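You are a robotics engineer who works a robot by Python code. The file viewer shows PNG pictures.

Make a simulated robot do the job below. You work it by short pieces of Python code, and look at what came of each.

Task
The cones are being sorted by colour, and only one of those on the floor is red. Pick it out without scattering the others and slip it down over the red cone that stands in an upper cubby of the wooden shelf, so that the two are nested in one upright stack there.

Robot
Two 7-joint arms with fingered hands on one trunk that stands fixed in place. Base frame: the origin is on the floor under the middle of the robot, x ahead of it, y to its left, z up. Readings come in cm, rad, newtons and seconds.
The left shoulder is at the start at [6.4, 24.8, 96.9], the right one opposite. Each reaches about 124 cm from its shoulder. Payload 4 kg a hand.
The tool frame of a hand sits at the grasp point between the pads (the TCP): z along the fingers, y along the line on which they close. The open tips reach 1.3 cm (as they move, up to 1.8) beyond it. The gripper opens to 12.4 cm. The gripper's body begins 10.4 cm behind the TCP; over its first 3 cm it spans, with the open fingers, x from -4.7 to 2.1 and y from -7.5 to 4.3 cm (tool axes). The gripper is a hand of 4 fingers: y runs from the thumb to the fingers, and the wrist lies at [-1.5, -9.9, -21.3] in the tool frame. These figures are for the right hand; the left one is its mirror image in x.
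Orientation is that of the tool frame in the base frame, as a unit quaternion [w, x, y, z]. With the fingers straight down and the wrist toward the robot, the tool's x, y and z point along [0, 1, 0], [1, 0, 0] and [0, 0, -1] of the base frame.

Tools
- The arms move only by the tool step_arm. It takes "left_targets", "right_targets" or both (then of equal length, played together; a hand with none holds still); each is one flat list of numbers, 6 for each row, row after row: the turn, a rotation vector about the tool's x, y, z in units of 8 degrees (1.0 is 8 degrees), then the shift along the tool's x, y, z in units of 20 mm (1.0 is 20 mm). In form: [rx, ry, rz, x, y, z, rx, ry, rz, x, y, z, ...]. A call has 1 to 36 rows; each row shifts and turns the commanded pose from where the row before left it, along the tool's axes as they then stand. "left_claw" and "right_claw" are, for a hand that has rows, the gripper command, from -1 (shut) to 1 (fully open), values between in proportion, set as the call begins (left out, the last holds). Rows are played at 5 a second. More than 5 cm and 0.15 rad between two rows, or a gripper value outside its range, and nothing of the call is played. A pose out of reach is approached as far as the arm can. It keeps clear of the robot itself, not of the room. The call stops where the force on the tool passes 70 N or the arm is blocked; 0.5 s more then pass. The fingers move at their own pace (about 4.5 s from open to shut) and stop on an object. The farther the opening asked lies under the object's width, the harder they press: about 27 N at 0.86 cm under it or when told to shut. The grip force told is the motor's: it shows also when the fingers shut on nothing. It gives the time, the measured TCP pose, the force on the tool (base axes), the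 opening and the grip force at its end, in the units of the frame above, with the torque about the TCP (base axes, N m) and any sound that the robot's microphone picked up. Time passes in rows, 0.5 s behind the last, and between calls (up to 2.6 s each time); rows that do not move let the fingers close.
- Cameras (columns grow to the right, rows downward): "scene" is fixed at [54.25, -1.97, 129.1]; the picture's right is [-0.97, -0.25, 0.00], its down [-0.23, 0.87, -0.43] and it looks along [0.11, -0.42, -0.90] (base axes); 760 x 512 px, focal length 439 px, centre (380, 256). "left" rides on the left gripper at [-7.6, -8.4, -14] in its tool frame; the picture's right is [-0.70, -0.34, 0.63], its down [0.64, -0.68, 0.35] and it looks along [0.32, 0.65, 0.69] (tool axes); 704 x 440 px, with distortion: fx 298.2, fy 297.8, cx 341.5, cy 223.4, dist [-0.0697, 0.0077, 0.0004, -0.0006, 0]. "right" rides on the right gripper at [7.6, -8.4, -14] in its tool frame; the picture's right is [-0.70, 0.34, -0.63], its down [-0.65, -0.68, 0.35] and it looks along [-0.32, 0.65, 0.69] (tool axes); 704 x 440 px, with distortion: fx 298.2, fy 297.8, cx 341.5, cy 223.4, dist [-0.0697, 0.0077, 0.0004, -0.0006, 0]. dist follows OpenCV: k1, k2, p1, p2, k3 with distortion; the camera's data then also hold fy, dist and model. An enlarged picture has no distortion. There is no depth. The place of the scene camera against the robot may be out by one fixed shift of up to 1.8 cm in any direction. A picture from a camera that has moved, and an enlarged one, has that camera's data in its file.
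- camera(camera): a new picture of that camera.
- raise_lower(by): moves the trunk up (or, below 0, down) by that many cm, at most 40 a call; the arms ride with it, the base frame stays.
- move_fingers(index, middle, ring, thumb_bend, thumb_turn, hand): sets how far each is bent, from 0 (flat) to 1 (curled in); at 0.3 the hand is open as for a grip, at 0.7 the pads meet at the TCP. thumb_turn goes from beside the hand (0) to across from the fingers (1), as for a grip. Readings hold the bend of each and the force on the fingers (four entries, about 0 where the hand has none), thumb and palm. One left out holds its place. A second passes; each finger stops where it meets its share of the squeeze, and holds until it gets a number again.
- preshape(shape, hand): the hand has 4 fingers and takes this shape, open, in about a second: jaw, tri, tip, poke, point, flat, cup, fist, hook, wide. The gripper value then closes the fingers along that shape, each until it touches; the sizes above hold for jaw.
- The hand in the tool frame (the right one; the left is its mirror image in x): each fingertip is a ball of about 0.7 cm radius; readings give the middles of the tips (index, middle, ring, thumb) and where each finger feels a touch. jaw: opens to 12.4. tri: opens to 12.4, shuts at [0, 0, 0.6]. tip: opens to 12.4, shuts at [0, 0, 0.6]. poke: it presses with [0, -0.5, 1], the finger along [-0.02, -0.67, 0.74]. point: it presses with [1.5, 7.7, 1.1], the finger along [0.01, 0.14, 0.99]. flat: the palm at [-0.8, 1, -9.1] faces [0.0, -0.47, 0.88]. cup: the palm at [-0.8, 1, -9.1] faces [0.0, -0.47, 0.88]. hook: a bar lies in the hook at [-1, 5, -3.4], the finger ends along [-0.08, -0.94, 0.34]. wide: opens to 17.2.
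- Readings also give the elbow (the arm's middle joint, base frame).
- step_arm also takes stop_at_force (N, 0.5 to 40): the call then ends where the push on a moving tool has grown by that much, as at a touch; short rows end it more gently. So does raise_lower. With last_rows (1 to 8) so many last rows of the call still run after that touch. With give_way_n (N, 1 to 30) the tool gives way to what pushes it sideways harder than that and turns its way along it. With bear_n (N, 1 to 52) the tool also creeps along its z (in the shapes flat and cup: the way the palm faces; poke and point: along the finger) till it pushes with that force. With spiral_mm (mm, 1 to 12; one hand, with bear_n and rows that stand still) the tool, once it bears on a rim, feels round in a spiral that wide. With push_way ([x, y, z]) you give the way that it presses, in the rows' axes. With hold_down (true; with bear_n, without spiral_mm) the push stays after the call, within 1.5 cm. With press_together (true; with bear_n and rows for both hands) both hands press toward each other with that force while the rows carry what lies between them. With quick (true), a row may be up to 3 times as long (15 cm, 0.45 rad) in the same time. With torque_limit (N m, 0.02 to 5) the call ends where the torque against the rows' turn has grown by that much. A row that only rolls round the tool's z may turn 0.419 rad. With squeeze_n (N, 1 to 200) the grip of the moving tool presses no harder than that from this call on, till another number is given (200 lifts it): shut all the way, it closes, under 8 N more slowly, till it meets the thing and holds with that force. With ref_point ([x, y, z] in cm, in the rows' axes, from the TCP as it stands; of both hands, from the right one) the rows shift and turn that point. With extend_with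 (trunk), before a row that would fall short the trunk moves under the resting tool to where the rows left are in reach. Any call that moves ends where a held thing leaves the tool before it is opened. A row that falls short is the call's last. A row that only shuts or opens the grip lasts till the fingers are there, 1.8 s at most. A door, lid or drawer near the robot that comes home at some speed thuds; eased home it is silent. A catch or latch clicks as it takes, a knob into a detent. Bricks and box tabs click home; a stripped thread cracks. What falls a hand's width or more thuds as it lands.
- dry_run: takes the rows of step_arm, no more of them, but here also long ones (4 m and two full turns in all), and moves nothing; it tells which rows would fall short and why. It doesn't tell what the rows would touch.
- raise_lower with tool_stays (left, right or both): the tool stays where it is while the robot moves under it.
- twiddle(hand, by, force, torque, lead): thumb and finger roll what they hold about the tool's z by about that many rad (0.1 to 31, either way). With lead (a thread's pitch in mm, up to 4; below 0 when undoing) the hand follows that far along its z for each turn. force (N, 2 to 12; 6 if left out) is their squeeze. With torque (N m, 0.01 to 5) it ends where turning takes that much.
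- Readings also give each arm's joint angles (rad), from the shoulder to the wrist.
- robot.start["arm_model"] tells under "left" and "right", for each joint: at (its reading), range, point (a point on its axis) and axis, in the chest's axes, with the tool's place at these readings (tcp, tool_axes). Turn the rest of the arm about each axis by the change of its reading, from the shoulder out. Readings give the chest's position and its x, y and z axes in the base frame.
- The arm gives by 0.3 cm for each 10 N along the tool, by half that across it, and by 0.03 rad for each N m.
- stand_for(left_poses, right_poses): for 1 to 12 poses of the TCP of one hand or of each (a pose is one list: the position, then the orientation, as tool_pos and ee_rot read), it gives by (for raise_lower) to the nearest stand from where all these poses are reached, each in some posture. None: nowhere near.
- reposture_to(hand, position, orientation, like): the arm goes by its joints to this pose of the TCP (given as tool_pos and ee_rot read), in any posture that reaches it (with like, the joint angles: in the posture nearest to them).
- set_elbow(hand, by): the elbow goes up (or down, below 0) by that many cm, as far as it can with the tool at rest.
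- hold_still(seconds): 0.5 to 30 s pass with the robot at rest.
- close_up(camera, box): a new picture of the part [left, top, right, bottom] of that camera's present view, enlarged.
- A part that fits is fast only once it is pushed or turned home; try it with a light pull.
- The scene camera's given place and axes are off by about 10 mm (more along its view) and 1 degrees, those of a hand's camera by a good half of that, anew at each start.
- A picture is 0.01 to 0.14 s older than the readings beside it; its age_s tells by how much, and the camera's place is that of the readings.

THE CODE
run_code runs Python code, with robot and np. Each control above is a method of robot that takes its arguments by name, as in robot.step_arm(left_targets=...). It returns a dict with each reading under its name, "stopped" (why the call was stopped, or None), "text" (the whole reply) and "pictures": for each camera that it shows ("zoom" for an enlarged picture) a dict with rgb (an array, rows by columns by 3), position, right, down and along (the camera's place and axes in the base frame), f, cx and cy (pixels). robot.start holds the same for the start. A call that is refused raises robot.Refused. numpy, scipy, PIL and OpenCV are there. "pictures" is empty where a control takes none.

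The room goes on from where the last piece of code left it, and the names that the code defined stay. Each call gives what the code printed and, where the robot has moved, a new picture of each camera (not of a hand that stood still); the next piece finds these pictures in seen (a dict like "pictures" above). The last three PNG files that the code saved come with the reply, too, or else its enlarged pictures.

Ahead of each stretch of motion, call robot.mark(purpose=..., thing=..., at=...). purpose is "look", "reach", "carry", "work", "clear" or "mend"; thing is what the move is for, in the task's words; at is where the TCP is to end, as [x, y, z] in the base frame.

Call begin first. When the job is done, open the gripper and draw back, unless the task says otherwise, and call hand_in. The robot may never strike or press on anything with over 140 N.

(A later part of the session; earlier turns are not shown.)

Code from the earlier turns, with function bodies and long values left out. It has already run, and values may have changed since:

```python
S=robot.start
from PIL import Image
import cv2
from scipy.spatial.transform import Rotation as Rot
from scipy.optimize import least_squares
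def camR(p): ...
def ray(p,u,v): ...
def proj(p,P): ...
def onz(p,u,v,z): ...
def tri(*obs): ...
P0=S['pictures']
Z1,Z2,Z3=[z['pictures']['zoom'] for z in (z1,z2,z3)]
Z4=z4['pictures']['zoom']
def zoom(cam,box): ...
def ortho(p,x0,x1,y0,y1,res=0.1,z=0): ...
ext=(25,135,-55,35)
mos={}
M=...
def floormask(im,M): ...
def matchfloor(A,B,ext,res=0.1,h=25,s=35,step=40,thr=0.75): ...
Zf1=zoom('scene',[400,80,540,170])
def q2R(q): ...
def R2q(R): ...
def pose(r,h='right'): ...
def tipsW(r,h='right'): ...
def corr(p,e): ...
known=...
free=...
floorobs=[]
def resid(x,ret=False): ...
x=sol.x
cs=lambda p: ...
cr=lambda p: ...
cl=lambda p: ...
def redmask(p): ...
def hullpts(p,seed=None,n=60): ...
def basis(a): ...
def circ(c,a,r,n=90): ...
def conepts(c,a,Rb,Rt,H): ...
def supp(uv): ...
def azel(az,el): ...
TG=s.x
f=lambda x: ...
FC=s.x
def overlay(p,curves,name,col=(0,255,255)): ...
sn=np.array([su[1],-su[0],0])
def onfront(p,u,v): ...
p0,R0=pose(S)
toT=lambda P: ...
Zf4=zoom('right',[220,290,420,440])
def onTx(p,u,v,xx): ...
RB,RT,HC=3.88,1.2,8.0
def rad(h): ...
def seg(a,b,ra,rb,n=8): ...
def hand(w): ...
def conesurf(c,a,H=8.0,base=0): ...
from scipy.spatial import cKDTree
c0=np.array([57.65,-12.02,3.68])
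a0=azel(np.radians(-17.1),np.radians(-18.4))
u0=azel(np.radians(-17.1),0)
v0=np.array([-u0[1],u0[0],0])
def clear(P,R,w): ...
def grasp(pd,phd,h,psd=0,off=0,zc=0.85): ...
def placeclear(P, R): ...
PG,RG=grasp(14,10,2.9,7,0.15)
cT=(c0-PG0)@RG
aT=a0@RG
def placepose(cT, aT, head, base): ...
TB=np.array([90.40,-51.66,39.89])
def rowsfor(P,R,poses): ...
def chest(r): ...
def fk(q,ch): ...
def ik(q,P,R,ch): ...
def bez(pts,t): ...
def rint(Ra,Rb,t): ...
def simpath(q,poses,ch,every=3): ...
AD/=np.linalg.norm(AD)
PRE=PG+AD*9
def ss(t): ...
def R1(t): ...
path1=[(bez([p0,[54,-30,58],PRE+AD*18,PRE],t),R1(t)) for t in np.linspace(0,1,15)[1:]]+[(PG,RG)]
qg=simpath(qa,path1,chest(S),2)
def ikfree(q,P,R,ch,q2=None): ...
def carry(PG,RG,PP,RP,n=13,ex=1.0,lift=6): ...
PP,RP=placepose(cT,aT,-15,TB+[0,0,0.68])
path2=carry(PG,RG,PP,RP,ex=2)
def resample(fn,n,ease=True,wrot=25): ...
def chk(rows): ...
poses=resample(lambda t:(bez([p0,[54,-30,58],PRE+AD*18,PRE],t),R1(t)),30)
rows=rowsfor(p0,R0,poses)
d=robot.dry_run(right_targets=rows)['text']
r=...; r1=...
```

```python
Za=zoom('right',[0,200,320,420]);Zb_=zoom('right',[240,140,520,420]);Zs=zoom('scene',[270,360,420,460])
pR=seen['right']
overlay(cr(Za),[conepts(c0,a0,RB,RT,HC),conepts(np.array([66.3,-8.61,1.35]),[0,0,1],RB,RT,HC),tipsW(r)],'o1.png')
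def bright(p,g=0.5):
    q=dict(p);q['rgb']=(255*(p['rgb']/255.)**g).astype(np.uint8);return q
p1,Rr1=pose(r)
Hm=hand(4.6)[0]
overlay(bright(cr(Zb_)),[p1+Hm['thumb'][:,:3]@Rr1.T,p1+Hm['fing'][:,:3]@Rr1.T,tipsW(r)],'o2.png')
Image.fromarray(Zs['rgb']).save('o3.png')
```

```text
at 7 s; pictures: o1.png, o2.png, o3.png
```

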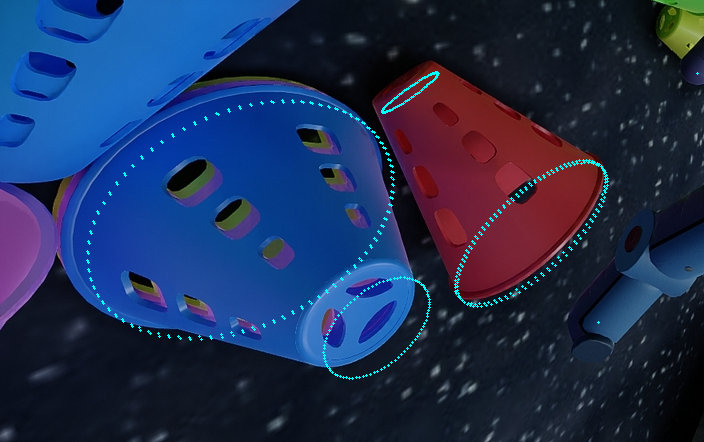

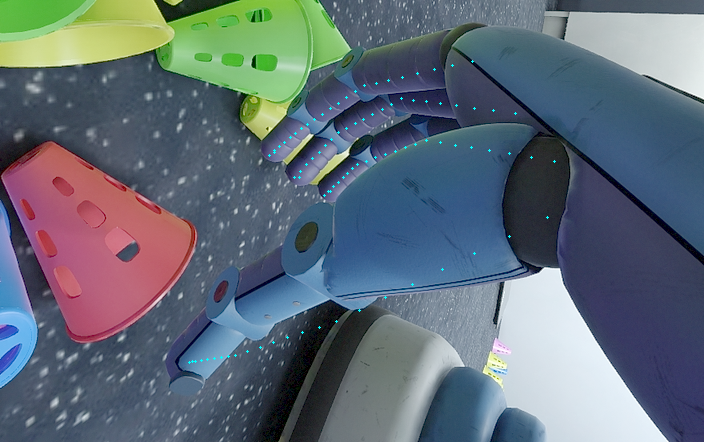

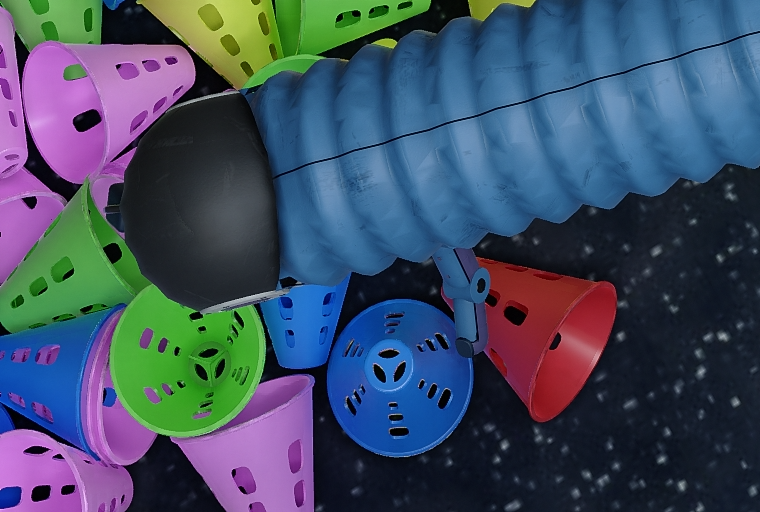

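```python
t2=[zoom('right',[x,y,x+200,y+125]) for x,y in ((0,315),(160,315),(60,170),(180,190))]
acc=None
for t in t2:
    im,m=ortho(t,*ext)
    if acc is None: acc=np.zeros_like(im);M=np.zeros_like(m)
    acc[m]=im[m];M|=m
mos['right2']=(acc,M);Image.fromarray(acc[200:700,50:600]).resize((1100,1000)).save('o1.png')
Image.fromarray(mos['scene'][0][200:700,50:600]).resize((1100,1000)).save('o2.png')
m=matchfloor(mos['scene'],mos['right2'],ext,h=16,step=14,thr=0.8);print(len(m));print(np.c_[m[:,:2],m[:,2:4]-m[:,:2],m[:,4]][::max(1,len(m)//25)])
m2=m
```

```text
101
[[ 49.7    -0.9     3.105  -1.225   0.991]
 [ 30.1    -2.3     3.3    -1.116   0.991]
 [ 35.7    -2.3     3.258  -1.137   0.958]
 [ 41.3    -2.3     3.202  -1.177   0.982]
 [ 46.9    -2.3     3.14   -1.215   0.972]
 [ 52.5    -2.3     3.073  -1.233   0.976]
 [ 34.3    -3.7     3.271  -1.106   0.988]
 [ 48.3    -3.7     3.118  -1.206   0.989]
 [ 30.1    -5.1     3.309  -1.079   0.99 ]
 [ 35.7    -5.1     3.266  -1.099   0.983]
 [ 31.5    -6.5     3.302  -1.078   0.989]
 [ 46.9    -6.5     3.134  -1.161   0.971]
 [ 45.5    -9.3     3.158  -1.089   0.95 ]
 [ 42.7   -14.9     3.203  -0.978   0.819]
 [ 44.1   -16.3     3.187  -0.951   0.972]
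 [ 44.1   -17.7     3.199  -0.931   0.984]
 [ 49.7   -17.7     3.105  -0.952   0.969]
 [ 55.3   -17.7     3.016  -0.975   0.98 ]
 [ 38.5   -19.1     3.285  -0.903   0.817]
 [ 44.1   -19.1     3.186  -0.918   0.991]
 [ 49.7   -19.1     3.116  -0.93    0.975]
 [ 55.3   -19.1     3.015  -0.943   0.979]
 [ 39.9   -20.5     3.246  -0.864   0.97 ]
 [ 45.5   -20.5     3.169  -0.891   0.985]
 [ 51.1   -20.5     3.096  -0.901   0.983]
 [ 39.9   -21.9     3.235  -0.844   0.959]]
at 7 s; pictures: o1.png, o2.png
```

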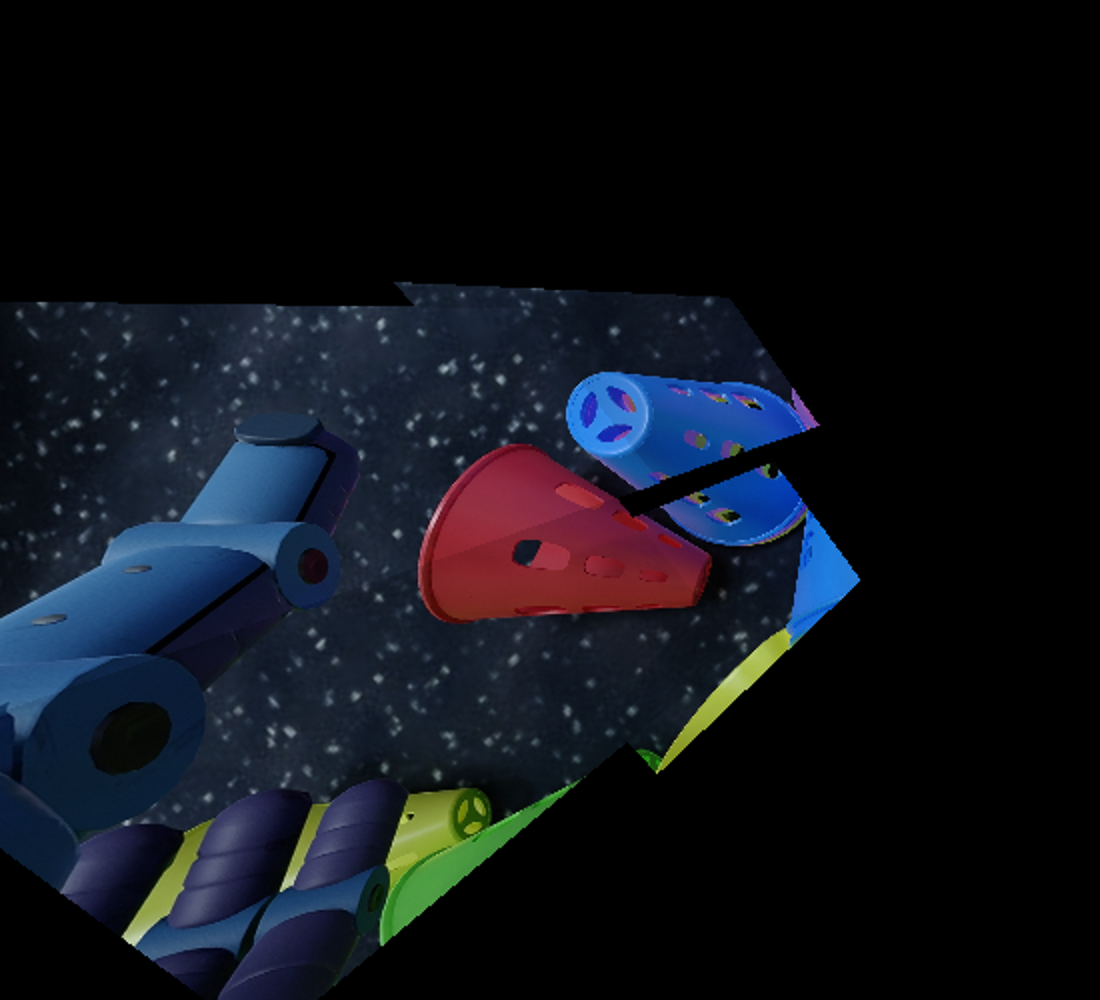

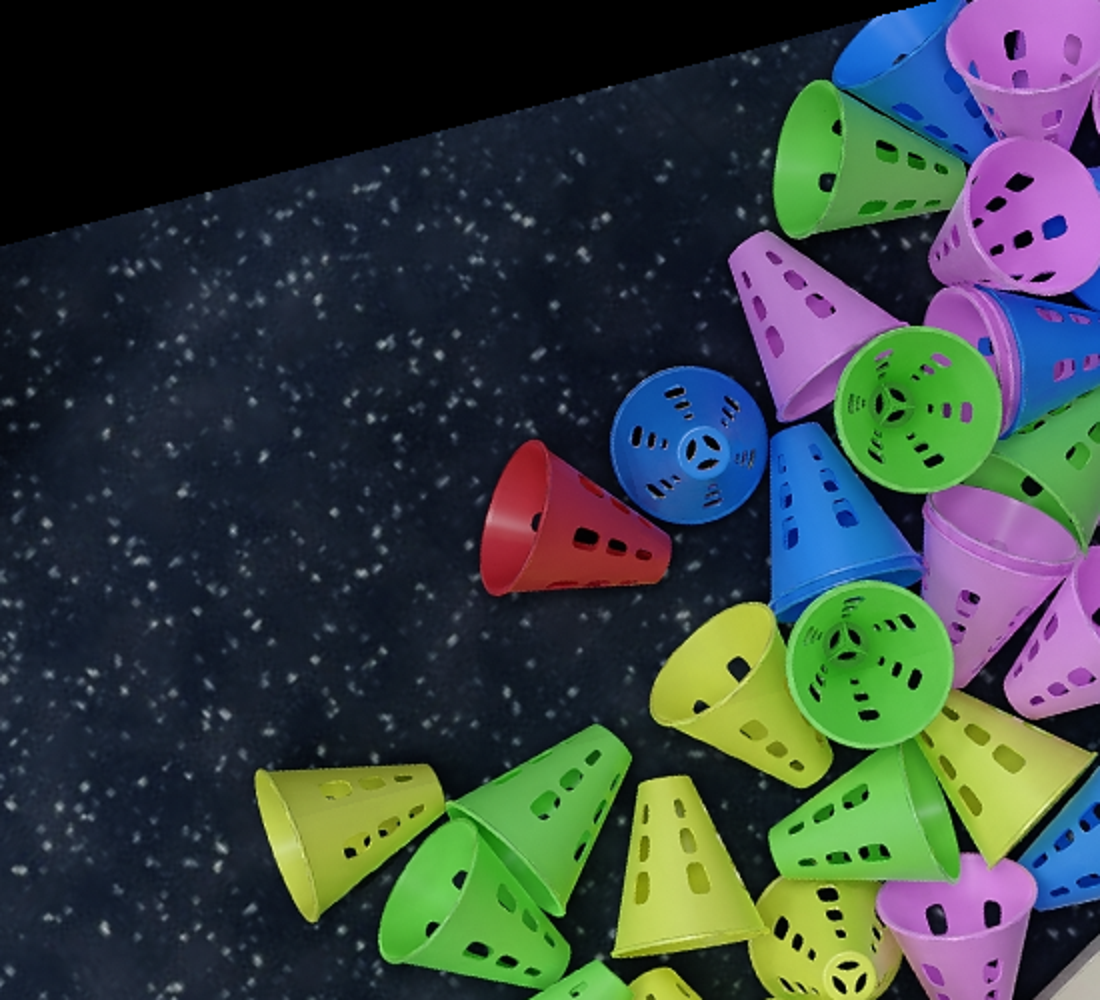

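```python
nod=lambda p:{k:v for k,v in p.items() if k not in('dist','fy')}
for rr in m2[m2[:,4]>0.95][::2]:
    pa=nod(P0['scene']);pb=nod(pR)
    floorobs.append(('scene',pa,proj(pa,[rr[0],rr[1],0])[0],'right2',pb,proj(pb,[rr[2],rr[3],0])[0]))
free[0].append(('right2',Za,(355,314)))
T1=tipsW(r1)
known+=[('scene',Zs,(472,340),T1[3]),('right2',Zb_,(187,362),T1[3]),('right2',Zb_,(276,147),T1[0]),('right2',Zb_,(300,171),T1[1])]
free.append([('scene',Zs,(482,285)),('right2',Zb_,(221,291))])
def getE(x): return {'scene':x[0:6],'right':x[6:12]+x[19:25],'left':x[12:18],'right2':x[6:12]+x[25:31],'mount':x[6:12]}
def resid(x,ret=False):
    E=getE(x);zf=x[18]
    r1_=[];r2=[];r3=[];cache={}
    def C(n,p):
        k=(n,p['f'],p['cx'],p['cy'])
        if k not in cache: cache[k]=corr(p,E[n])
        return cache[k]
    for a,pa,ua,b,pb,ub in floorobs:
        r1_+=list((onz(C(a,pa),*ua,zf)-onz(C(b,pb),*ub,zf))[:2]/0.08)
    for n,p,uv,P in known:
        o,d=ray(C(n,p),*uv);r2+=list(np.cross(d,P-o)/0.13)
    for f in free:
        ob=[(C(n,p),*uv) for n,p,uv in f];P,_=tri(*ob)
        for o_ in ob:
            o,d=ray(*o_);r3+=list(np.cross(d,P-o)/0.08)
    sv=np.r_[[.003]*3,[.1]*3]
    pr=list(x[0:3]/0.012)+list(x[3:6]/1.2)+list(x[6:9]/0.007)+list(x[9:12]/0.4)+list(x[12:15]/0.007)+list(x[15:18]/0.4)+[zf/0.1]+list(x[19:25]/sv)+list(x[25:31]/sv)
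    if ret: return [np.sqrt(np.mean(np.square(r))) for r in (r1_,r2,r3,pr)]
    return np.array(r1_+r2+r3+pr)
s6=np.r_[[.01]*3,[1]*3]
sol=least_squares(resid,np.r_[x[:19],np.zeros(12)],loss='soft_l1',x_scale=np.r_[s6,s6,s6,1,s6,s6]);x=sol.x;E=getE(x)
print(E,x[18],resid(x,True))
for f in free: print(tri(*[(corr(p,E[n]),*uv) for n,p,uv in f]))
cr2=lambda p:corr(p,E['right2']);cm=lambda p:corr(p,E['mount'])
obsF=[(cs(Z1),supp(hullpts(Z1))),(cr(Z3),supp(hullpts(Z3))),(cr2(Za),supp(hullpts(bright(Za,0.8))))]
f=lambda x:np.concatenate([supp(proj(p,conepts(x[:3],azel(x[3],x[4]),*x[5:])))-s for p,s in obsF])
s=least_squares(f,FC,loss='soft_l1');print(s.x,np.degrees(s.x[3:5]),np.std(s.fun));FC=s.x
obsT=[(cs(Z2),supp(hullpts(Z2))),(cr(Z4),supp(hullpts(Z4)))]
f=lambda x:np.concatenate([supp(proj(p,conepts(x[:3],[0,0,1],*x[3:])))-s for p,s in obsT])
s=least_squares(f,TG,loss='soft_l1');print(s.x,np.std(s.fun));TG=s.x
toT1=lambda P:(P-p1)@Rr1
def onTx1(p,u,v,xx):
    o,d=ray(p,u,v);o=toT1(o);d=d@Rr1;return o+d*(xx-o[0])/d[0]
print('tDist',toT1(tri((cs(Zs),482,285),(cr2(Zb_),221,291))[0]),'tMid',onTx1(cr2(Zb_),306,236,1.35),'iDIP',onTx1(cr2(Zb_),298,100,1.65),'iPIP',onTx1(cr2(Zb_),348,60,1.83))
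```

```text
{'scene': array([ 0.005, -0.009, -0.002, -0.928, -1.101,  1.24 ]), 'right': array([ 0.013,  0.001,  0.   ,  0.647, -0.046,  0.148]), 'left': array([ 0.012, -0.005,  0.003,  0.151,  0.105, -0.078]), 'right2': array([ 0.01 ,  0.   , -0.001,  0.631,  0.076,  0.234]), 'mount': array([ 0.011,  0.001, -0.   ,  0.628,  0.014,  0.184])} 0.013146614857030909 [np.float64(0.14034544622538397), np.float64(0.4890602359843202), np.float64(0.4158499031902136), np.float64(0.6811016142357516)]
(array([66.645, -8.725,  9.071]), [0.07, 0.04, 0.04])
(array([ 90.588, -51.785,  47.758]), [0.02, 0.02])
(array([ 94.974, -25.708,  39.546]), [0.06, 0.06])
(array([ 97.087, -10.075,   8.972]), [0.06, 0.06])
(array([ 95.097, -31.171,   9.678]), [0.07, 0.07])
(array([92.854, 11.723,  7.363]), [0.05, 0.05])
(array([ 62.931, -13.238,  12.652]), [0.07, 0.07])
[ 57.948 -12.19    3.655  -0.297  -0.313   3.896   1.213   7.966] [-17.042 -17.924] 0.7626985985398359
[ 90.618 -51.784  39.841   3.878   1.223   7.942] 0.790593426867169
tDist [ 0.487 -2.383 -0.272] tMid [ 1.35  -1.949 -5.316] iDIP [ 1.65   5.974 -1.348] iPIP [ 1.83   6.358 -4.424]
at 7 s; pictures: none, as the robot has not moved
```

```python
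print('tDist',onTx1(cr2(Zb_),221,291,0.9),onTx1(cs(Zs),482,285,-0.85))
def parts(w,wt=None):
    wt=w if wt is None else wt
    k=(6.93-w)/2.33;kt=(6.93-wt)/2.33;zt=0.1+0.39*min(kt,1.2)
    th=[(0.5,-2.2,-11.3),(0.15,-wt+2.62,zt-6.2),(0.05,-wt+0.98,zt-2.35),(0.05,-wt,zt)]
    o={'thumb':np.r_[seg(th[0],th[1],1.8,1.35),seg(th[1],th[2],1.15,0.9,14),seg(th[2],th[3],0.9,0.8,14)]}
    for nm,x0,x1,z1,yy,dy in (('i',1.0,0.8,0.5,0,0),('m',-1.3,-0.95,0.55,1.3,-0.1),('r',-3.6,-2.52,0,0.5,0.08)):
        f=[(x0,3.5,-9.7),((x0+x1)/2,6.46+yy-0.1*k,-5+.2*k),(x1,7.06+yy*.8-1.1*k,-1.83+.45*k+z1-.5),(x1,w+dy,z1)]
        o[nm]=np.r_[seg(f[0],f[1],1.1,1.0),seg(f[1],f[2],1.0,.8),seg(f[2],f[3],.8,.7)]
    return o
_body=hand(5)[0]
def hand(w):
    o=parts(w);return {'thumb':o['thumb'],'fing':np.r_[o['i'],o['m'],o['r']],'body':_body['body'],'cam':_body['cam']},0
c0=np.array([57.95,-12.19,3.68]);a0=azel(np.radians(-17.05),np.radians(-18.2));n0=np.cross(v0,a0)
redS=conesurf(c0,a0);redT=cKDTree(redS)
blueT=cKDTree(conesurf(np.array([66.645,-8.725,0]),[0,0,1],base=1.1))
heapT=cKDTree(np.r_[conesurf(np.array([74.45,-18.6,9.0]),[0,0,-1]),conesurf(np.array([76.6,-6.7,9.4]),[0,0,-1]),[[x_,y,8.2] for x_ in np.arange(69,100,1.) for y in np.arange(-40,15,1.)]])
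def sdf(W,c,a):
    h=(W-c)@a;rv=W-c-np.outer(h,a);rr=np.linalg.norm(rv,axis=1);al=np.arctan((3.75-RT)/HC)
    nrm=rv/rr[:,None]*np.cos(al)+a*np.sin(al);return (rr-rad(h))*np.cos(al),nrm
def contacts(P,R):
    out={}
    for nm in ('thumb','i','m','r'):
        for w in np.arange(5.5,1,-0.05):
            s=parts(w)[nm];W=P+s[:,:3]@R.T;d,nr=sdf(W,c0,a0);j=np.argmin(d-s[:,3])
            if d[j]-s[j,3]<0:
                cp=W[j]-nr[j]*s[j,3];rv=cp-c0
                out[nm]=np.round([w,rv@a0,np.degrees(np.arctan2(rv@n0,abs(rv@v0))),(W[:,2]-s[:,3]).min()],1);break
    return out
print('contacts: w, h, angle below equator, floor gap')
for (pd,ph,h,ps,off,zc) in [(14,10,2.9,7,0,0.85),(14,10,2.9,7,-0.3,0.0),(14,6,3.2,5,-0.3,-0.2),(14,4,3.2,5,-0.4,-0.4),(12,6,3.4,5,-0.4,-0.3),(12,8,3.3,5,-0.4,-0.1),(12,8,3.4,2,-0.4,-0.1),(14,8,3.2,3,-0.4,-0.1)]:
    P,R=grasp(pd,ph,h,ps,off,zc);o=clear(P,R,4.7)
    print((pd,ph,h,ps,off,zc),'thumb blue/red',o['thumb'][[0,3]],'fing floor/red',o['fing'][2:],'cam',o['cam'][1],{k:float(v) for k,v in placeclear(P,R).items()});print('   ',contacts(P,R))
```

```text
tDist [ 0.9   -2.796 -1.118] [-0.85  -2.951 -2.126]
contacts: w, h, angle below equator, floor gap
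(14, 10, 2.9, 7, 0, 0.85) thumb blue/red [0.9 0.7] fing floor/red [1. 1.] cam 2.0 {'thumb': 2.4, 'fing': 1.1, 'body': 1.4, 'cam': 7.8}
    {'thumb': array([  3.9,   2.5, -27.8,   3. ]), 'i': array([3.3, 3.9, 7.3, 1.3]), 'm': array([3.7, 2.3, 1.8, 2.1]), 'r': array([  3.5,   0.9, -10.6,   3.3])}
(14, 10, 2.9, 7, -0.3, 0.0) thumb blue/red [0.9 0.6] fing floor/red [0.3 0.6] cam 1.5 {'thumb': 2.2, 'fing': 0.9, 'body': 1.2, 'cam': 7.5}
    {'thumb': array([  4. ,   2.6, -27.7,   2.3]), 'i': array([ 3.5,  3.8, 23.3,  0.5]), 'm': array([ 4. ,  2.1, 15.5,  1.3]), 'r': array([4.1, 0.8, 2.3, 2.5])}
(14, 6, 3.2, 5, -0.3, -0.2) thumb blue/red [0.4 0.7] fing floor/red [0.4 0.6] cam 0.9 {'thumb': 2.6, 'fing': 1.0, 'body': 1.6, 'cam': 8.0}
    {'thumb': array([  4. ,   3. , -24.3,   1.7]), 'i': array([ 3.4,  3.9, 22.6,  0.5]), 'm': array([ 4. ,  2.2, 14.3,  1.4]), 'r': array([4.1, 0.9, 0.6, 2.6])}
(14, 4, 3.2, 5, -0.4, -0.4) thumb blue/red [0.3 0.7] fing floor/red [0.4 0.4] cam 0.9 {'thumb': 2.6, 'fing': 1.0, 'body': 1.6, 'cam': 8.0}
    {'thumb': array([  4. ,   3. , -25. ,   1.4]), 'i': array([ 3.5,  3.8, 24.1,  0.5]), 'm': array([ 4.1,  2.2, 15.2,  1.3]), 'r': array([4.3, 0.8, 1.3, 2.6])}
(12, 6, 3.4, 5, -0.4, -0.3) thumb blue/red [0.3 0.8] fing floor/red [0.2 0.5] cam 1.2 {'thumb': 2.8, 'fing': 1.2, 'body': 1.2, 'cam': 7.7}
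    {'thumb': array([  3.9,   3.2, -25.9,   1.5]), 'i': array([ 3.4,  4.1, 24.7,  0.4]), 'm': array([ 4. ,  2.4, 16.8,  1.2]), 'r': array([4.2, 1. , 3.3, 2.4])}
(12, 8, 3.3, 5, -0.4, -0.1) thumb blue/red [0.4 0.8] fing floor/red [0.3 0.5] cam 1.4 {'thumb': 2.8, 'fing': 1.2, 'body': 1.2, 'cam': 7.6}
    {'thumb': array([  3.8,   3.1, -27.9,   1.9]), 'i': array([ 3.5,  4. , 23.2,  0.5]), 'm': array([ 4. ,  2.4, 15.9,  1.2]), 'r': array([4.2, 1. , 2.8, 2.4])}
(12, 8, 3.4, 2, -0.4, -0.1) thumb blue/red [0.1 0.9] fing floor/red [0.3 0.3] cam 0.9 {'thumb': 3.1, 'fing': 1.0, 'body': 1.6, 'cam': 8.1}
    {'thumb': array([  3.7,   3.4, -28.5,   1.8]), 'i': array([ 3.5,  4. , 23. ,  0.5]), 'm': array([ 4.1,  2.3, 15.7,  1.3]), 'r': array([4.4, 0.9, 2.9, 2.4])}
(14, 8, 3.2, 3, -0.4, -0.1) thumb blue/red [0.3 0.8] fing floor/red [0.4 0.4] cam 0.6 {'thumb': 2.8, 'fing': 0.9, 'body': 1.9, 'cam': 8.3}
    {'thumb': array([  3.8,   3.1, -28. ,   1.9]), 'i': array([ 3.5,  3.8, 23.2,  0.5]), 'm': array([ 4.2,  2.1, 15. ,  1.3]), 'r': array([4.3, 0.8, 1.7, 2.6])}
at 7 s; pictures: none, as the robot has not moved
```

```python
Zt1=zoom('right',[250,270,400,410]);Zt2=zoom('scene',[335,395,395,440])
print(proj(cr2(Zt1),T1[3]),proj(cs(Zt2),T1[3]))
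Image.fromarray(bright(Zt1,0.7)['rgb']).save('o1.png');Image.fromarray(bright(Zt2,0.7)['rgb']).save('o2.png')
print(toT1(cr2(Zt1)['position']),toT1(cs(Zt2)['position']))
print('open pose: tMid',toT(tri((cs(Zf1),600,243),(cr(Zf4),424,161))[0]),'tDist',toT(tri((cs(Zf1),625,345),(cr(Zf4),233,301))[0]))
```

```text
[[203.068 324.814]] [[359.634 353.533]]
[  7.139  -7.99  -14.186] [-65.783 -33.669 -90.796]
open pose: tMid [ 1.381 -4.295 -6.183] tDist [ 0.943 -5.842 -2.411]
at 7 s; pictures: o1.png, o2.png
```

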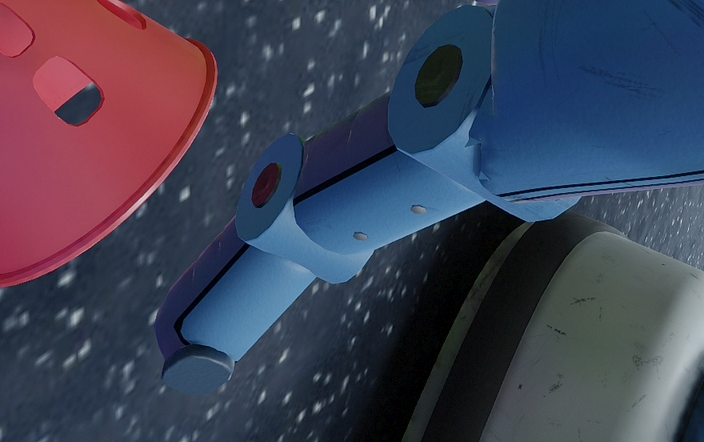

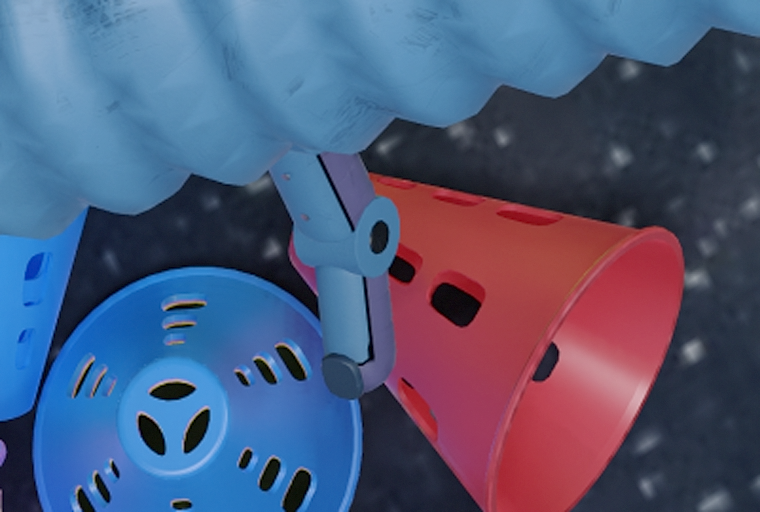

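```python
print('tDist',onTx1(cr2(Zt1),266,185,0.96),onTx1(cs(Zt2),380,237,-0.8),'tMid',onTx1(cr2(Zt1),438,76,1.4))
def parts(w,wt=None):
    wt=w if wt is None else wt
    k=(6.93-w)/2.33;kt=(6.93-wt)/2.33;zt=0.1+0.39*min(kt,1.2)
    th=[(0.3,-2.2,-11.3),(0.15,-4.3+2.3*kt,-6.18+0.65*kt),(0.08,-5.84+2.92*kt,-2.41+0.95*kt),(0.05,-wt,zt)]
    o={'thumb':np.r_[seg(th[0],th[1],1.8,1.35),seg(th[1],th[2],1.05,0.9,14),seg(th[2],th[3],0.85,0.8,14)]}
    for nm,x0,x1,z1,yy,dy in (('i',1.0,0.8,0.5,0,0),('m',-1.3,-0.95,0.55,1.3,-0.1),('r',-3.6,-2.52,0,0.5,0.08)):
        f=[(x0,3.5,-9.7),((x0+x1)/2,6.46+yy-0.1*k,-5+.2*k),(x1,7.06+yy*.8-1.1*k,-1.83+.45*k+z1-.5),(x1,w+dy,z1)]
        o[nm]=np.r_[seg(f[0],f[1],1.1,1.0),seg(f[1],f[2],1.0,.8),seg(f[2],f[3],.8,.7)]
    return o
for (pd,ph,h,ps,off,zc) in [(14,8,3.0,7,-0.55,0.0),(14,6,3.2,6,-0.55,-0.1),(13,5,3.3,6,-0.55,-0.2),(13,7,3.3,6,-0.55,0),(12,6,3.4,6,-0.55,-0.1),(12,4,3.4,6,-0.55,-0.2)]:
    P,R=grasp(pd,ph,h,ps,off,zc);o=clear(P,R,5.2)
    print((pd,ph,h,ps,off,zc),'thumb blue/red',o['thumb'][[0,3]],'fing floor/red',o['fing'][2:],'cam',o['cam'][1],'body',o['body'][1],{k:float(v) for k,v in placeclear(P,R).items()});print('   ',contacts(P,R))
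```

```text
tDist [ 0.96  -2.853 -1.237] [-0.8   -2.973 -2.088] tMid [ 1.4   -2.041 -5.422]
(14, 8, 3.0, 7, -0.55, 0.0) thumb blue/red [0.5 0.8] fing floor/red [0.3 0.9] cam 1.6 body 2.5 {'thumb': 2.3, 'fing': 1.0, 'body': 1.3, 'cam': 7.6}
    {'thumb': array([  4.6,   2.8, -28.7,   2.3]), 'i': array([ 3.7,  3.9, 21.9,  0.6]), 'm': array([ 4.2,  2.2, 14. ,  1.4]), 'r': array([4.3, 0.9, 0.5, 2.6])}
(14, 6, 3.2, 6, -0.55, -0.1) thumb blue/red [0.3 0.8] fing floor/red [0.4 0.9] cam 1.2 body 2.4 {'thumb': 2.6, 'fing': 1.1, 'body': 1.6, 'cam': 7.9}
    {'thumb': array([  4.6,   3. , -25.6,   1.9]), 'i': array([ 3.7,  4. , 21.5,  0.6]), 'm': array([ 4.2,  2.3, 13.3,  1.4]), 'r': array([ 4.3,  1. , -0.4,  2.6])}
(13, 5, 3.3, 6, -0.55, -0.2) thumb blue/red [0.2 0.8] fing floor/red [0.3 0.9] cam 1.4 body 2.4 {'thumb': 2.6, 'fing': 1.2, 'body': 1.4, 'cam': 7.7}
    {'thumb': array([  4.6,   3.1, -23.4,   1.8]), 'i': array([ 3.6,  4.1, 22.1,  0.5]), 'm': array([ 4.2,  2.4, 13.9,  1.3]), 'r': array([4.3, 1.1, 0.4, 2.6])}
(13, 7, 3.3, 6, -0.55, 0) thumb blue/red [0.3 0.9] fing floor/red [0.4 0.9] cam 1.4 body 2.5 {'thumb': 2.7, 'fing': 1.3, 'body': 1.4, 'cam': 7.8}
    {'thumb': array([  4.5,   3.1, -28.1,   2.1]), 'i': array([ 3.6,  4.1, 20.9,  0.6]), 'm': array([ 4.2,  2.5, 13.2,  1.4]), 'r': array([ 4.3,  1.1, -0.1,  2.6])}
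(12, 6, 3.4, 6, -0.55, -0.1) thumb blue/red [0.2 0.9] fing floor/red [0.3 0.9] cam 1.6 body 2.6 {'thumb': 2.8, 'fing': 1.3, 'body': 1.2, 'cam': 7.6}
    {'thumb': array([  4.5,   3.2, -25.9,   1.9]), 'i': array([ 3.6,  4.2, 21.6,  0.5]), 'm': array([ 4.1,  2.5, 14. ,  1.3]), 'r': array([4.3, 1.2, 0.8, 2.5])}
(12, 4, 3.4, 6, -0.55, -0.2) thumb blue/red [0.1 0.8] fing floor/red [0.4 0.9] cam 1.6 body 2.5 {'thumb': 2.8, 'fing': 1.3, 'body': 1.2, 'cam': 7.6}
    {'thumb': array([  4.5,   3.2, -22.7,   1.6]), 'i': array([ 3.6,  4.2, 21. ,  0.6]), 'm': array([ 4.1,  2.5, 13.2,  1.3]), 'r': array([ 4.3,  1.1, -0.1,  2.6])}
at 7 s; pictures: none, as the robot has not moved
```

```python
PG,RG=grasp(14,7,3.05,7,-0.55,0.0)
p1,Rr1=pose(r1)
fn=lambda t:(bez([p1,PG+AD*4.5,PG],t),rint(Rr1,RG,min(1,t*1.5)))
poses=resample(fn,12)
o=[clear(P,R,4.6 if i<3 else 5.02) for i,(P,R) in enumerate(poses)];mn={k:np.min([c[k] for c in o],0) for k in o[0]};print(PG,mn)
rows=rowsfor(p1,Rr1,poses);d=robot.dry_run(right_targets=rows)['text'];print(d)
if d.startswith('every') and min(v.min() for v in mn.values())>=0.3:
    robot.mark(purpose='reach',thing='red cone on the floor',at=[float(v) for v in PG])
    r=robot.step_arm(right_targets=rows,right_claw=0.38,stop_at_force=8);r2=r
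    print('\n'.join(l for l in r['text'].split('\n') if not l.startswith('left')))
    print(PG,pose(r)[0],Rot.from_matrix(RG.T@pose(r)[1]).as_rotvec())
```

```text
[ 60.882 -12.514   2.727] {'thumb': array([0.6, 2.3, 2.3, 0.6]), 'fing': array([6.1, 2.7, 0.4, 0.7]), 'body': array([4.5, 2.5, 9.4, 6.2]), 'cam': array([ 7.2,  1.6, 10. , 13.9])}
every row is in reach
right fingertips at the last pose, as now bent (base frame): [[60.4, -16.9, 1.3], [58.9, -16.6, 2.2], [57.8, -16.7, 3.4], [61.6, -7.9, 3.1]]
time_s: 12.0
right_tool_pos: [61.14, -12.5, 2.76]
right_ee_rot: [-0.105, 0.956, -0.086, -0.262]
right_ft_force: [-0.2, -0.2, -0.2]
right_wrist_torque: [-0.03, 0.01, 0.05]
right_finger_gap: 8.46
right_grip_force: 0.0
right_shape: jaw
right_bend: [0.43, 0.42, 0.43, 0.43, 0.99]
right_finger forces: [0.0, 0.0, 0.0, 0.0, 0.0, 0.0]
right_fingertips: [[0.81, 5.05, 0.51], [-0.79, 4.96, 0.45], [-2.5, 5.01, -0.03], [-0.04, -5.07, 0.37]]
right_joint angles: [0.88, -0.056, -0.768, 0.344, 0.312, -1.578, 2.0]
right_elbow: [38.4, -19.43, 55.98]
right joints allow a turn about the tool's z of: [0.0, -2.967]
trunk travel left (down, up): [-14.2, 33.6]
chest position: [3.29, 0.08, 97.66]
chest axes: [[0.9624, -0.0003, -0.2716], [0.0, 1.0, -0.0009], [0.2716, 0.0009, 0.9624]]
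[ 60.882 -12.514   2.727] [ 61.14 -12.5    2.76] [ 0.005 -0.003  0.003]
at 12 s; pictures: scene, right
```

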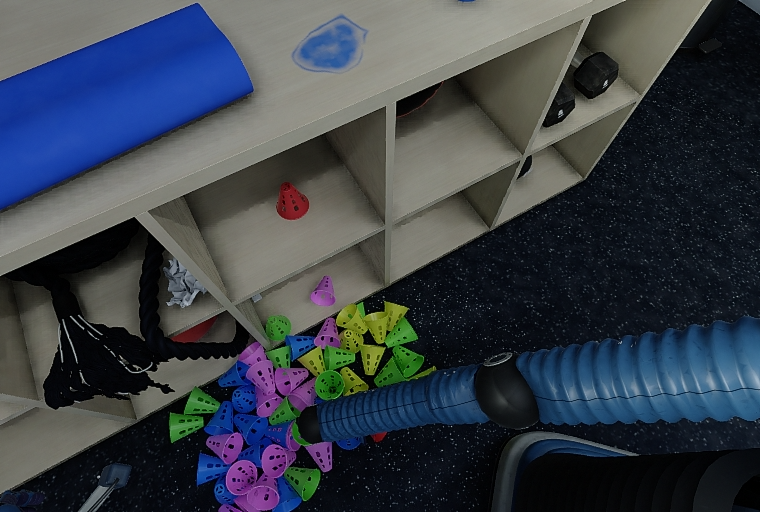

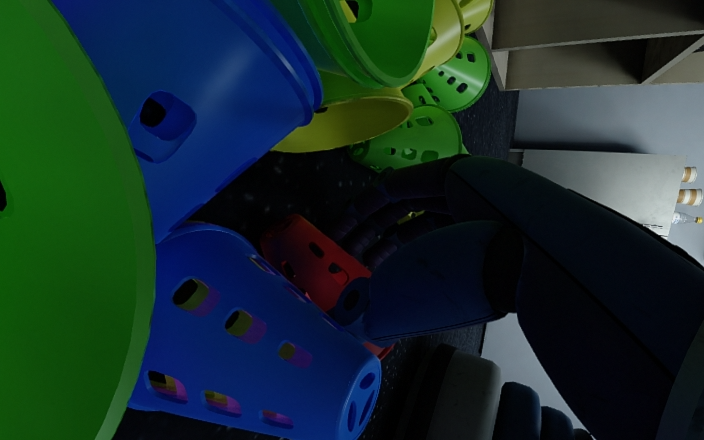

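```python
Zc=zoom('right',[220,160,470,440])
overlay(bright(cm(Zc),0.6),[conepts(c0,a0,RB,RT,HC),conepts(np.array([66.645,-8.725,1.1]),[0,0,1],RB,RT,HC),tipsW(r)],'o1.png')
```

```text
at 12 s; pictures: o1.png
```

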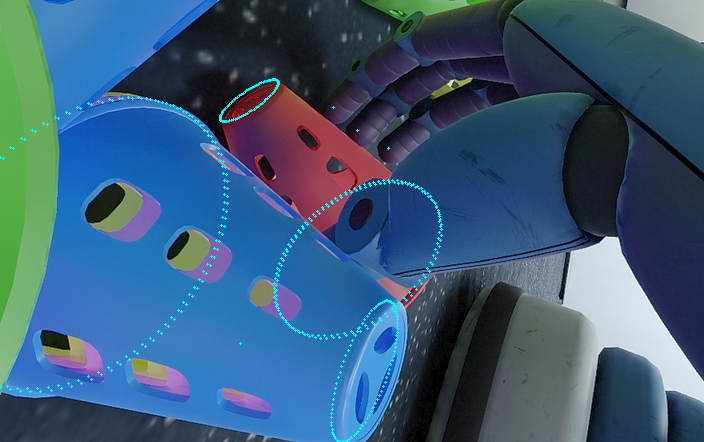

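```python
def show(r): print('stopped:',r['stopped']);print('\n'.join(l for l in r['text'].split('\n') if not l.startswith(('left','chest','trunk'))))
robot.mark(purpose='reach',thing='red cone on the floor',at=[float(v) for v in PG])
r=robot.step_arm(right_targets=[0.0]*6,right_claw=-1,squeeze_n=8);r3=r;show(r)
Zc=zoom('right',[220,160,470,440])
overlay(bright(cm(Zc),0.6),[conepts(c0,a0,RB,RT,HC),conepts(np.array([66.645,-8.725,1.1]),[0,0,1],RB,RT,HC),tipsW(r)],'o1.png')
```

```text
stopped: None
time_s: 14.7
right_tool_pos: [60.92, -12.55, 2.93]
right_ee_rot: [-0.103, 0.956, -0.085, -0.26]
right_ft_force: [0.1, 0.3, -0.1]
right_mean force: [-0.14, -0.05, -0.05]
right_wrist_torque: [-0.04, -0.03, 0.01]
right_finger_gap: 5.83
right_grip_force: 7.5
right_shape: jaw
right_bend: [0.53, 0.52, 0.51, 0.5, 1.0]
right_finger forces: [3.6, 2.8, 1.2, 0.1, 7.1, 0.0]
right_fingertips: [[0.83, 3.41, 0.51], [-0.92, 3.48, 0.54], [-2.53, 3.74, 0.0], [0.04, -3.73, 0.67]]
right_touch: [[0.67, 2.92, 0.46], [-0.99, 3.04, 0.43], [-2.56, 3.14, 0.11], [-0.06, -2.31, -0.73]]
right_joint angles: [0.88, -0.033, -0.869, 0.377, 0.41, -1.587, 2.028]
right_elbow: [37.97, -20.19, 55.81]
right joints allow a turn about the tool's z of: [0.0, -2.967]
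at 15 s; pictures: scene, right, o1.png
```

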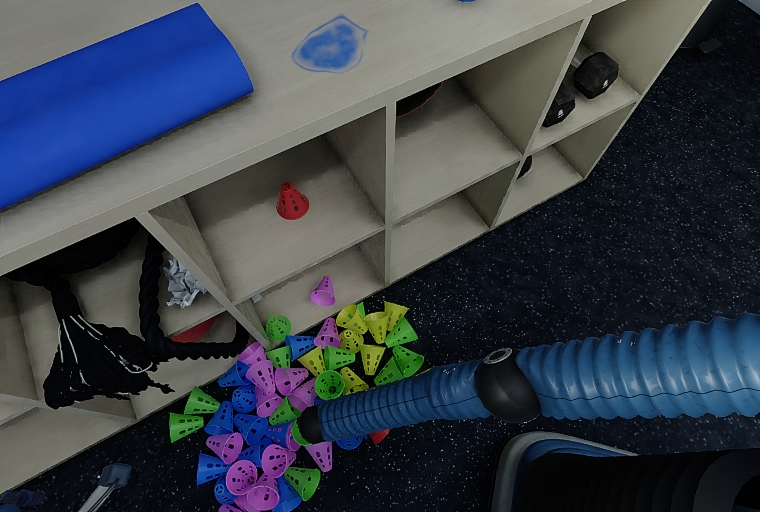

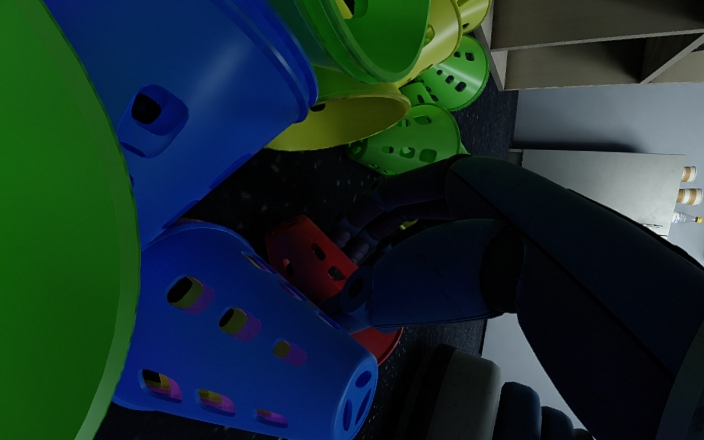

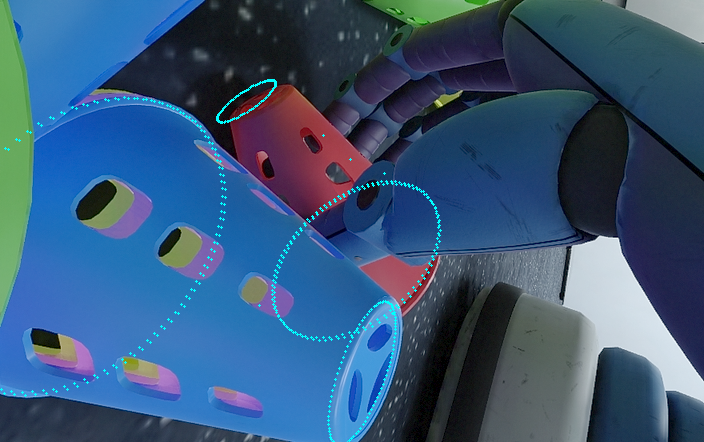

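```python
p3,R3=pose(r3)
LV=np.array([0,0,1.])-0.22*v0+0.1*u0;LV/=np.linalg.norm(LV)
PL=p3+LV*9
poses=resample(lambda t:(p3+(PL-p3)*t,R3),8)
o=[clear(P,R,3.7) for P,R in poses];print({k:np.min([c[k] for c in o],0)[:3] for k in o[0]})
rows=rowsfor(p3,R3,poses);d=robot.dry_run(right_targets=rows)['text'];print(d)
if d.startswith('every'):
    robot.mark(purpose='carry',thing='red cone',at=[89.8,-51.5,44.0])
    r=robot.step_arm(right_targets=rows);r4=r;show(r)
    Zd=zoom('right',[220,160,470,440]);Image.fromarray(bright(Zd,0.6)['rgb']).save('o1.png')
```

```text
{'thumb': array([1.3, 2.7, 2.7]), 'fing': array([5.1, 3. , 1.3]), 'body': array([ 5.2,  2.9, 10.1]), 'cam': array([ 7.6,  2. , 10.7])}
every row is in reach
right fingertips at the last pose, as now bent (base frame): [[60.9, -17.8, 10.2], [59.4, -17.7, 11.1], [58.2, -17.8, 12.3], [61.7, -10.8, 11.6]]
stopped: None
time_s: 17.3
right_tool_pos: [61.28, -14.49, 11.52]
right_ee_rot: [-0.103, 0.956, -0.085, -0.262]
right_ft_force: [-0.3, 0.5, -0.7]
right_wrist_torque: [0.0, -0.02, -0.02]
right_finger_gap: 5.78
right_grip_force: 8.0
right_shape: jaw
right_bend: [0.53, 0.52, 0.51, 0.5, 1.0]
right_finger forces: [3.5, 2.4, 1.2, 0.0, 6.9, 0.0]
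right_fingertips: [[0.83, 3.41, 0.51], [-0.92, 3.48, 0.54], [-2.53, 3.74, 0.0], [-0.18, -3.73, 0.69]]
right_touch: [[0.78, 2.83, 0.45], [-0.98, 2.97, 0.41], [-2.57, 3.21, 0.13], [-0.09, -2.32, -0.68]]
right_joint angles: [0.771, 0.159, -0.824, 0.901, 0.417, -1.894, 2.096]
right_elbow: [33.34, -30.62, 53.03]
right joints allow a turn about the tool's z of: [0.698, -3.665]
at 17 s; pictures: scene, right, o1.png
```

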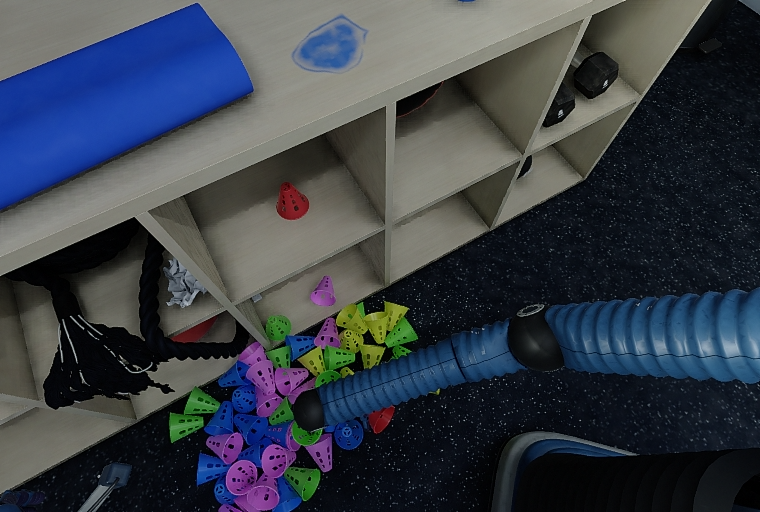

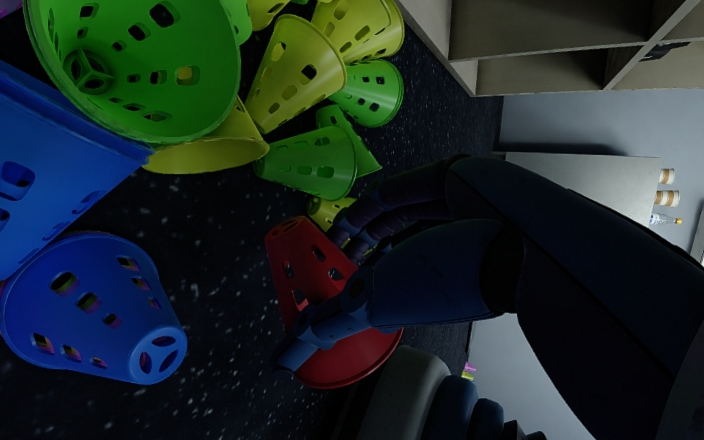

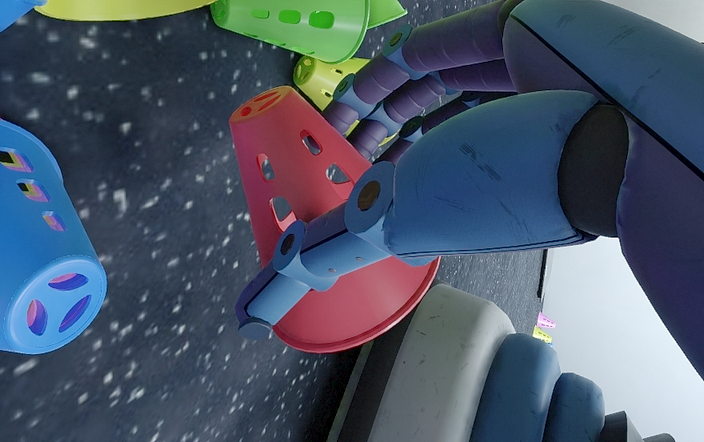

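```python
Ze=zoom('scene',[335,385,425,455])
p4,R4=pose(r4)
def hulldist(uv,pts):
    H=cv2.convexHull(uv.astype(np.float32),returnPoints=False)[:,0];V=uv[H]
    e=np.roll(V,-1,0)-V;L=np.linalg.norm(e,axis=1);k=L>1e-9;V,e,L=V[k],e[k],L[k];n=np.c_[e[:,1],-e[:,0]]/L[:,None]
    if ((V.mean(0)-V[0])@n[0])>0:n=-n
    return ((pts[:,None,:]-V[None])*n[None]).sum(2).max(1)
def redcont(p,g=0.8):
    m=cv2.morphologyEx(redmask(bright(p,g)),cv2.MORPH_OPEN,np.ones((3,3)))
    cs_,_=cv2.findContours(m,cv2.RETR_EXTERNAL,cv2.CHAIN_APPROX_NONE)
    return np.concatenate([c[:,0] for c in cs_ if cv2.contourArea(c)>300]).astype(float)[::2]+0.5
def fitcone(obs,c,a,thr=(25,8,3,2)):
    a,t,s_=basis(np.array(a,float));xx=np.zeros(5)
    mk=lambda xx:(c+xx[:3],(a+xx[3]*t+xx[4]*s_)/np.linalg.norm(a+xx[3]*t+xx[4]*s_))
    for th in thr:
        sel=[]
        for p,pts in obs:
            dd=hulldist(proj(p,conepts(*mk(xx),3.89,1.215,7.96)),pts);k=np.abs(dd)<th
            if k.sum()>5:
                q=pts[k];q=q[hulldist(q,q)>-2.5];sel.append((p,q))
        f=lambda xx:np.concatenate([hulldist(proj(p,conepts(*mk(xx),3.89,1.215,7.96)),q)+0.5 for p,q in sel])
        so=least_squares(f,xx,loss='soft_l1');xx=so.x
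    return (*mk(xx),np.std(so.fun),[len(q) for _,q in sel])
ci=p4+R4@((c0-p3)@R3+[-0.5,0,0]);ai=R4@(a0@R3)
for obs in ([(cm(Zd),redcont(Zd))],[(cm(Zd),redcont(Zd)),(cs(Ze),redcont(Ze,1))]):
    c,a,e,n=fitcone(obs,ci,ai);cT=(c-p4)@R4;aT=a@R4;print(cT,aT,e,n,'touch sdf',sdf(np.array(r4['right_touch']),cT,aT)[0])
print('before',(c0-p3)@R3,a0@R3)
overlay(bright(cm(Zd),0.7),[conepts(c,a,RB,RT,HC)],'o1.png');overlay(cs(Ze),[conepts(c,a,RB,RT,HC)],'o2.png')
```

```text
[-3.399 -0.406  0.691] [ 0.945  0.245 -0.219] 1.00240380687425 [193] touch sdf [ 0.018 -0.042  0.112 -0.022]
[-3.393 -0.292  0.926] [ 0.939  0.217 -0.266] 0.9071378823096999 [197, 128] touch sdf [ 0.008 -0.098  0.049  0.07 ]
before [-2.951  0.18   0.88 ] [ 0.963  0.12  -0.24 ]
at 17 s; pictures: o1.png, o2.png
```

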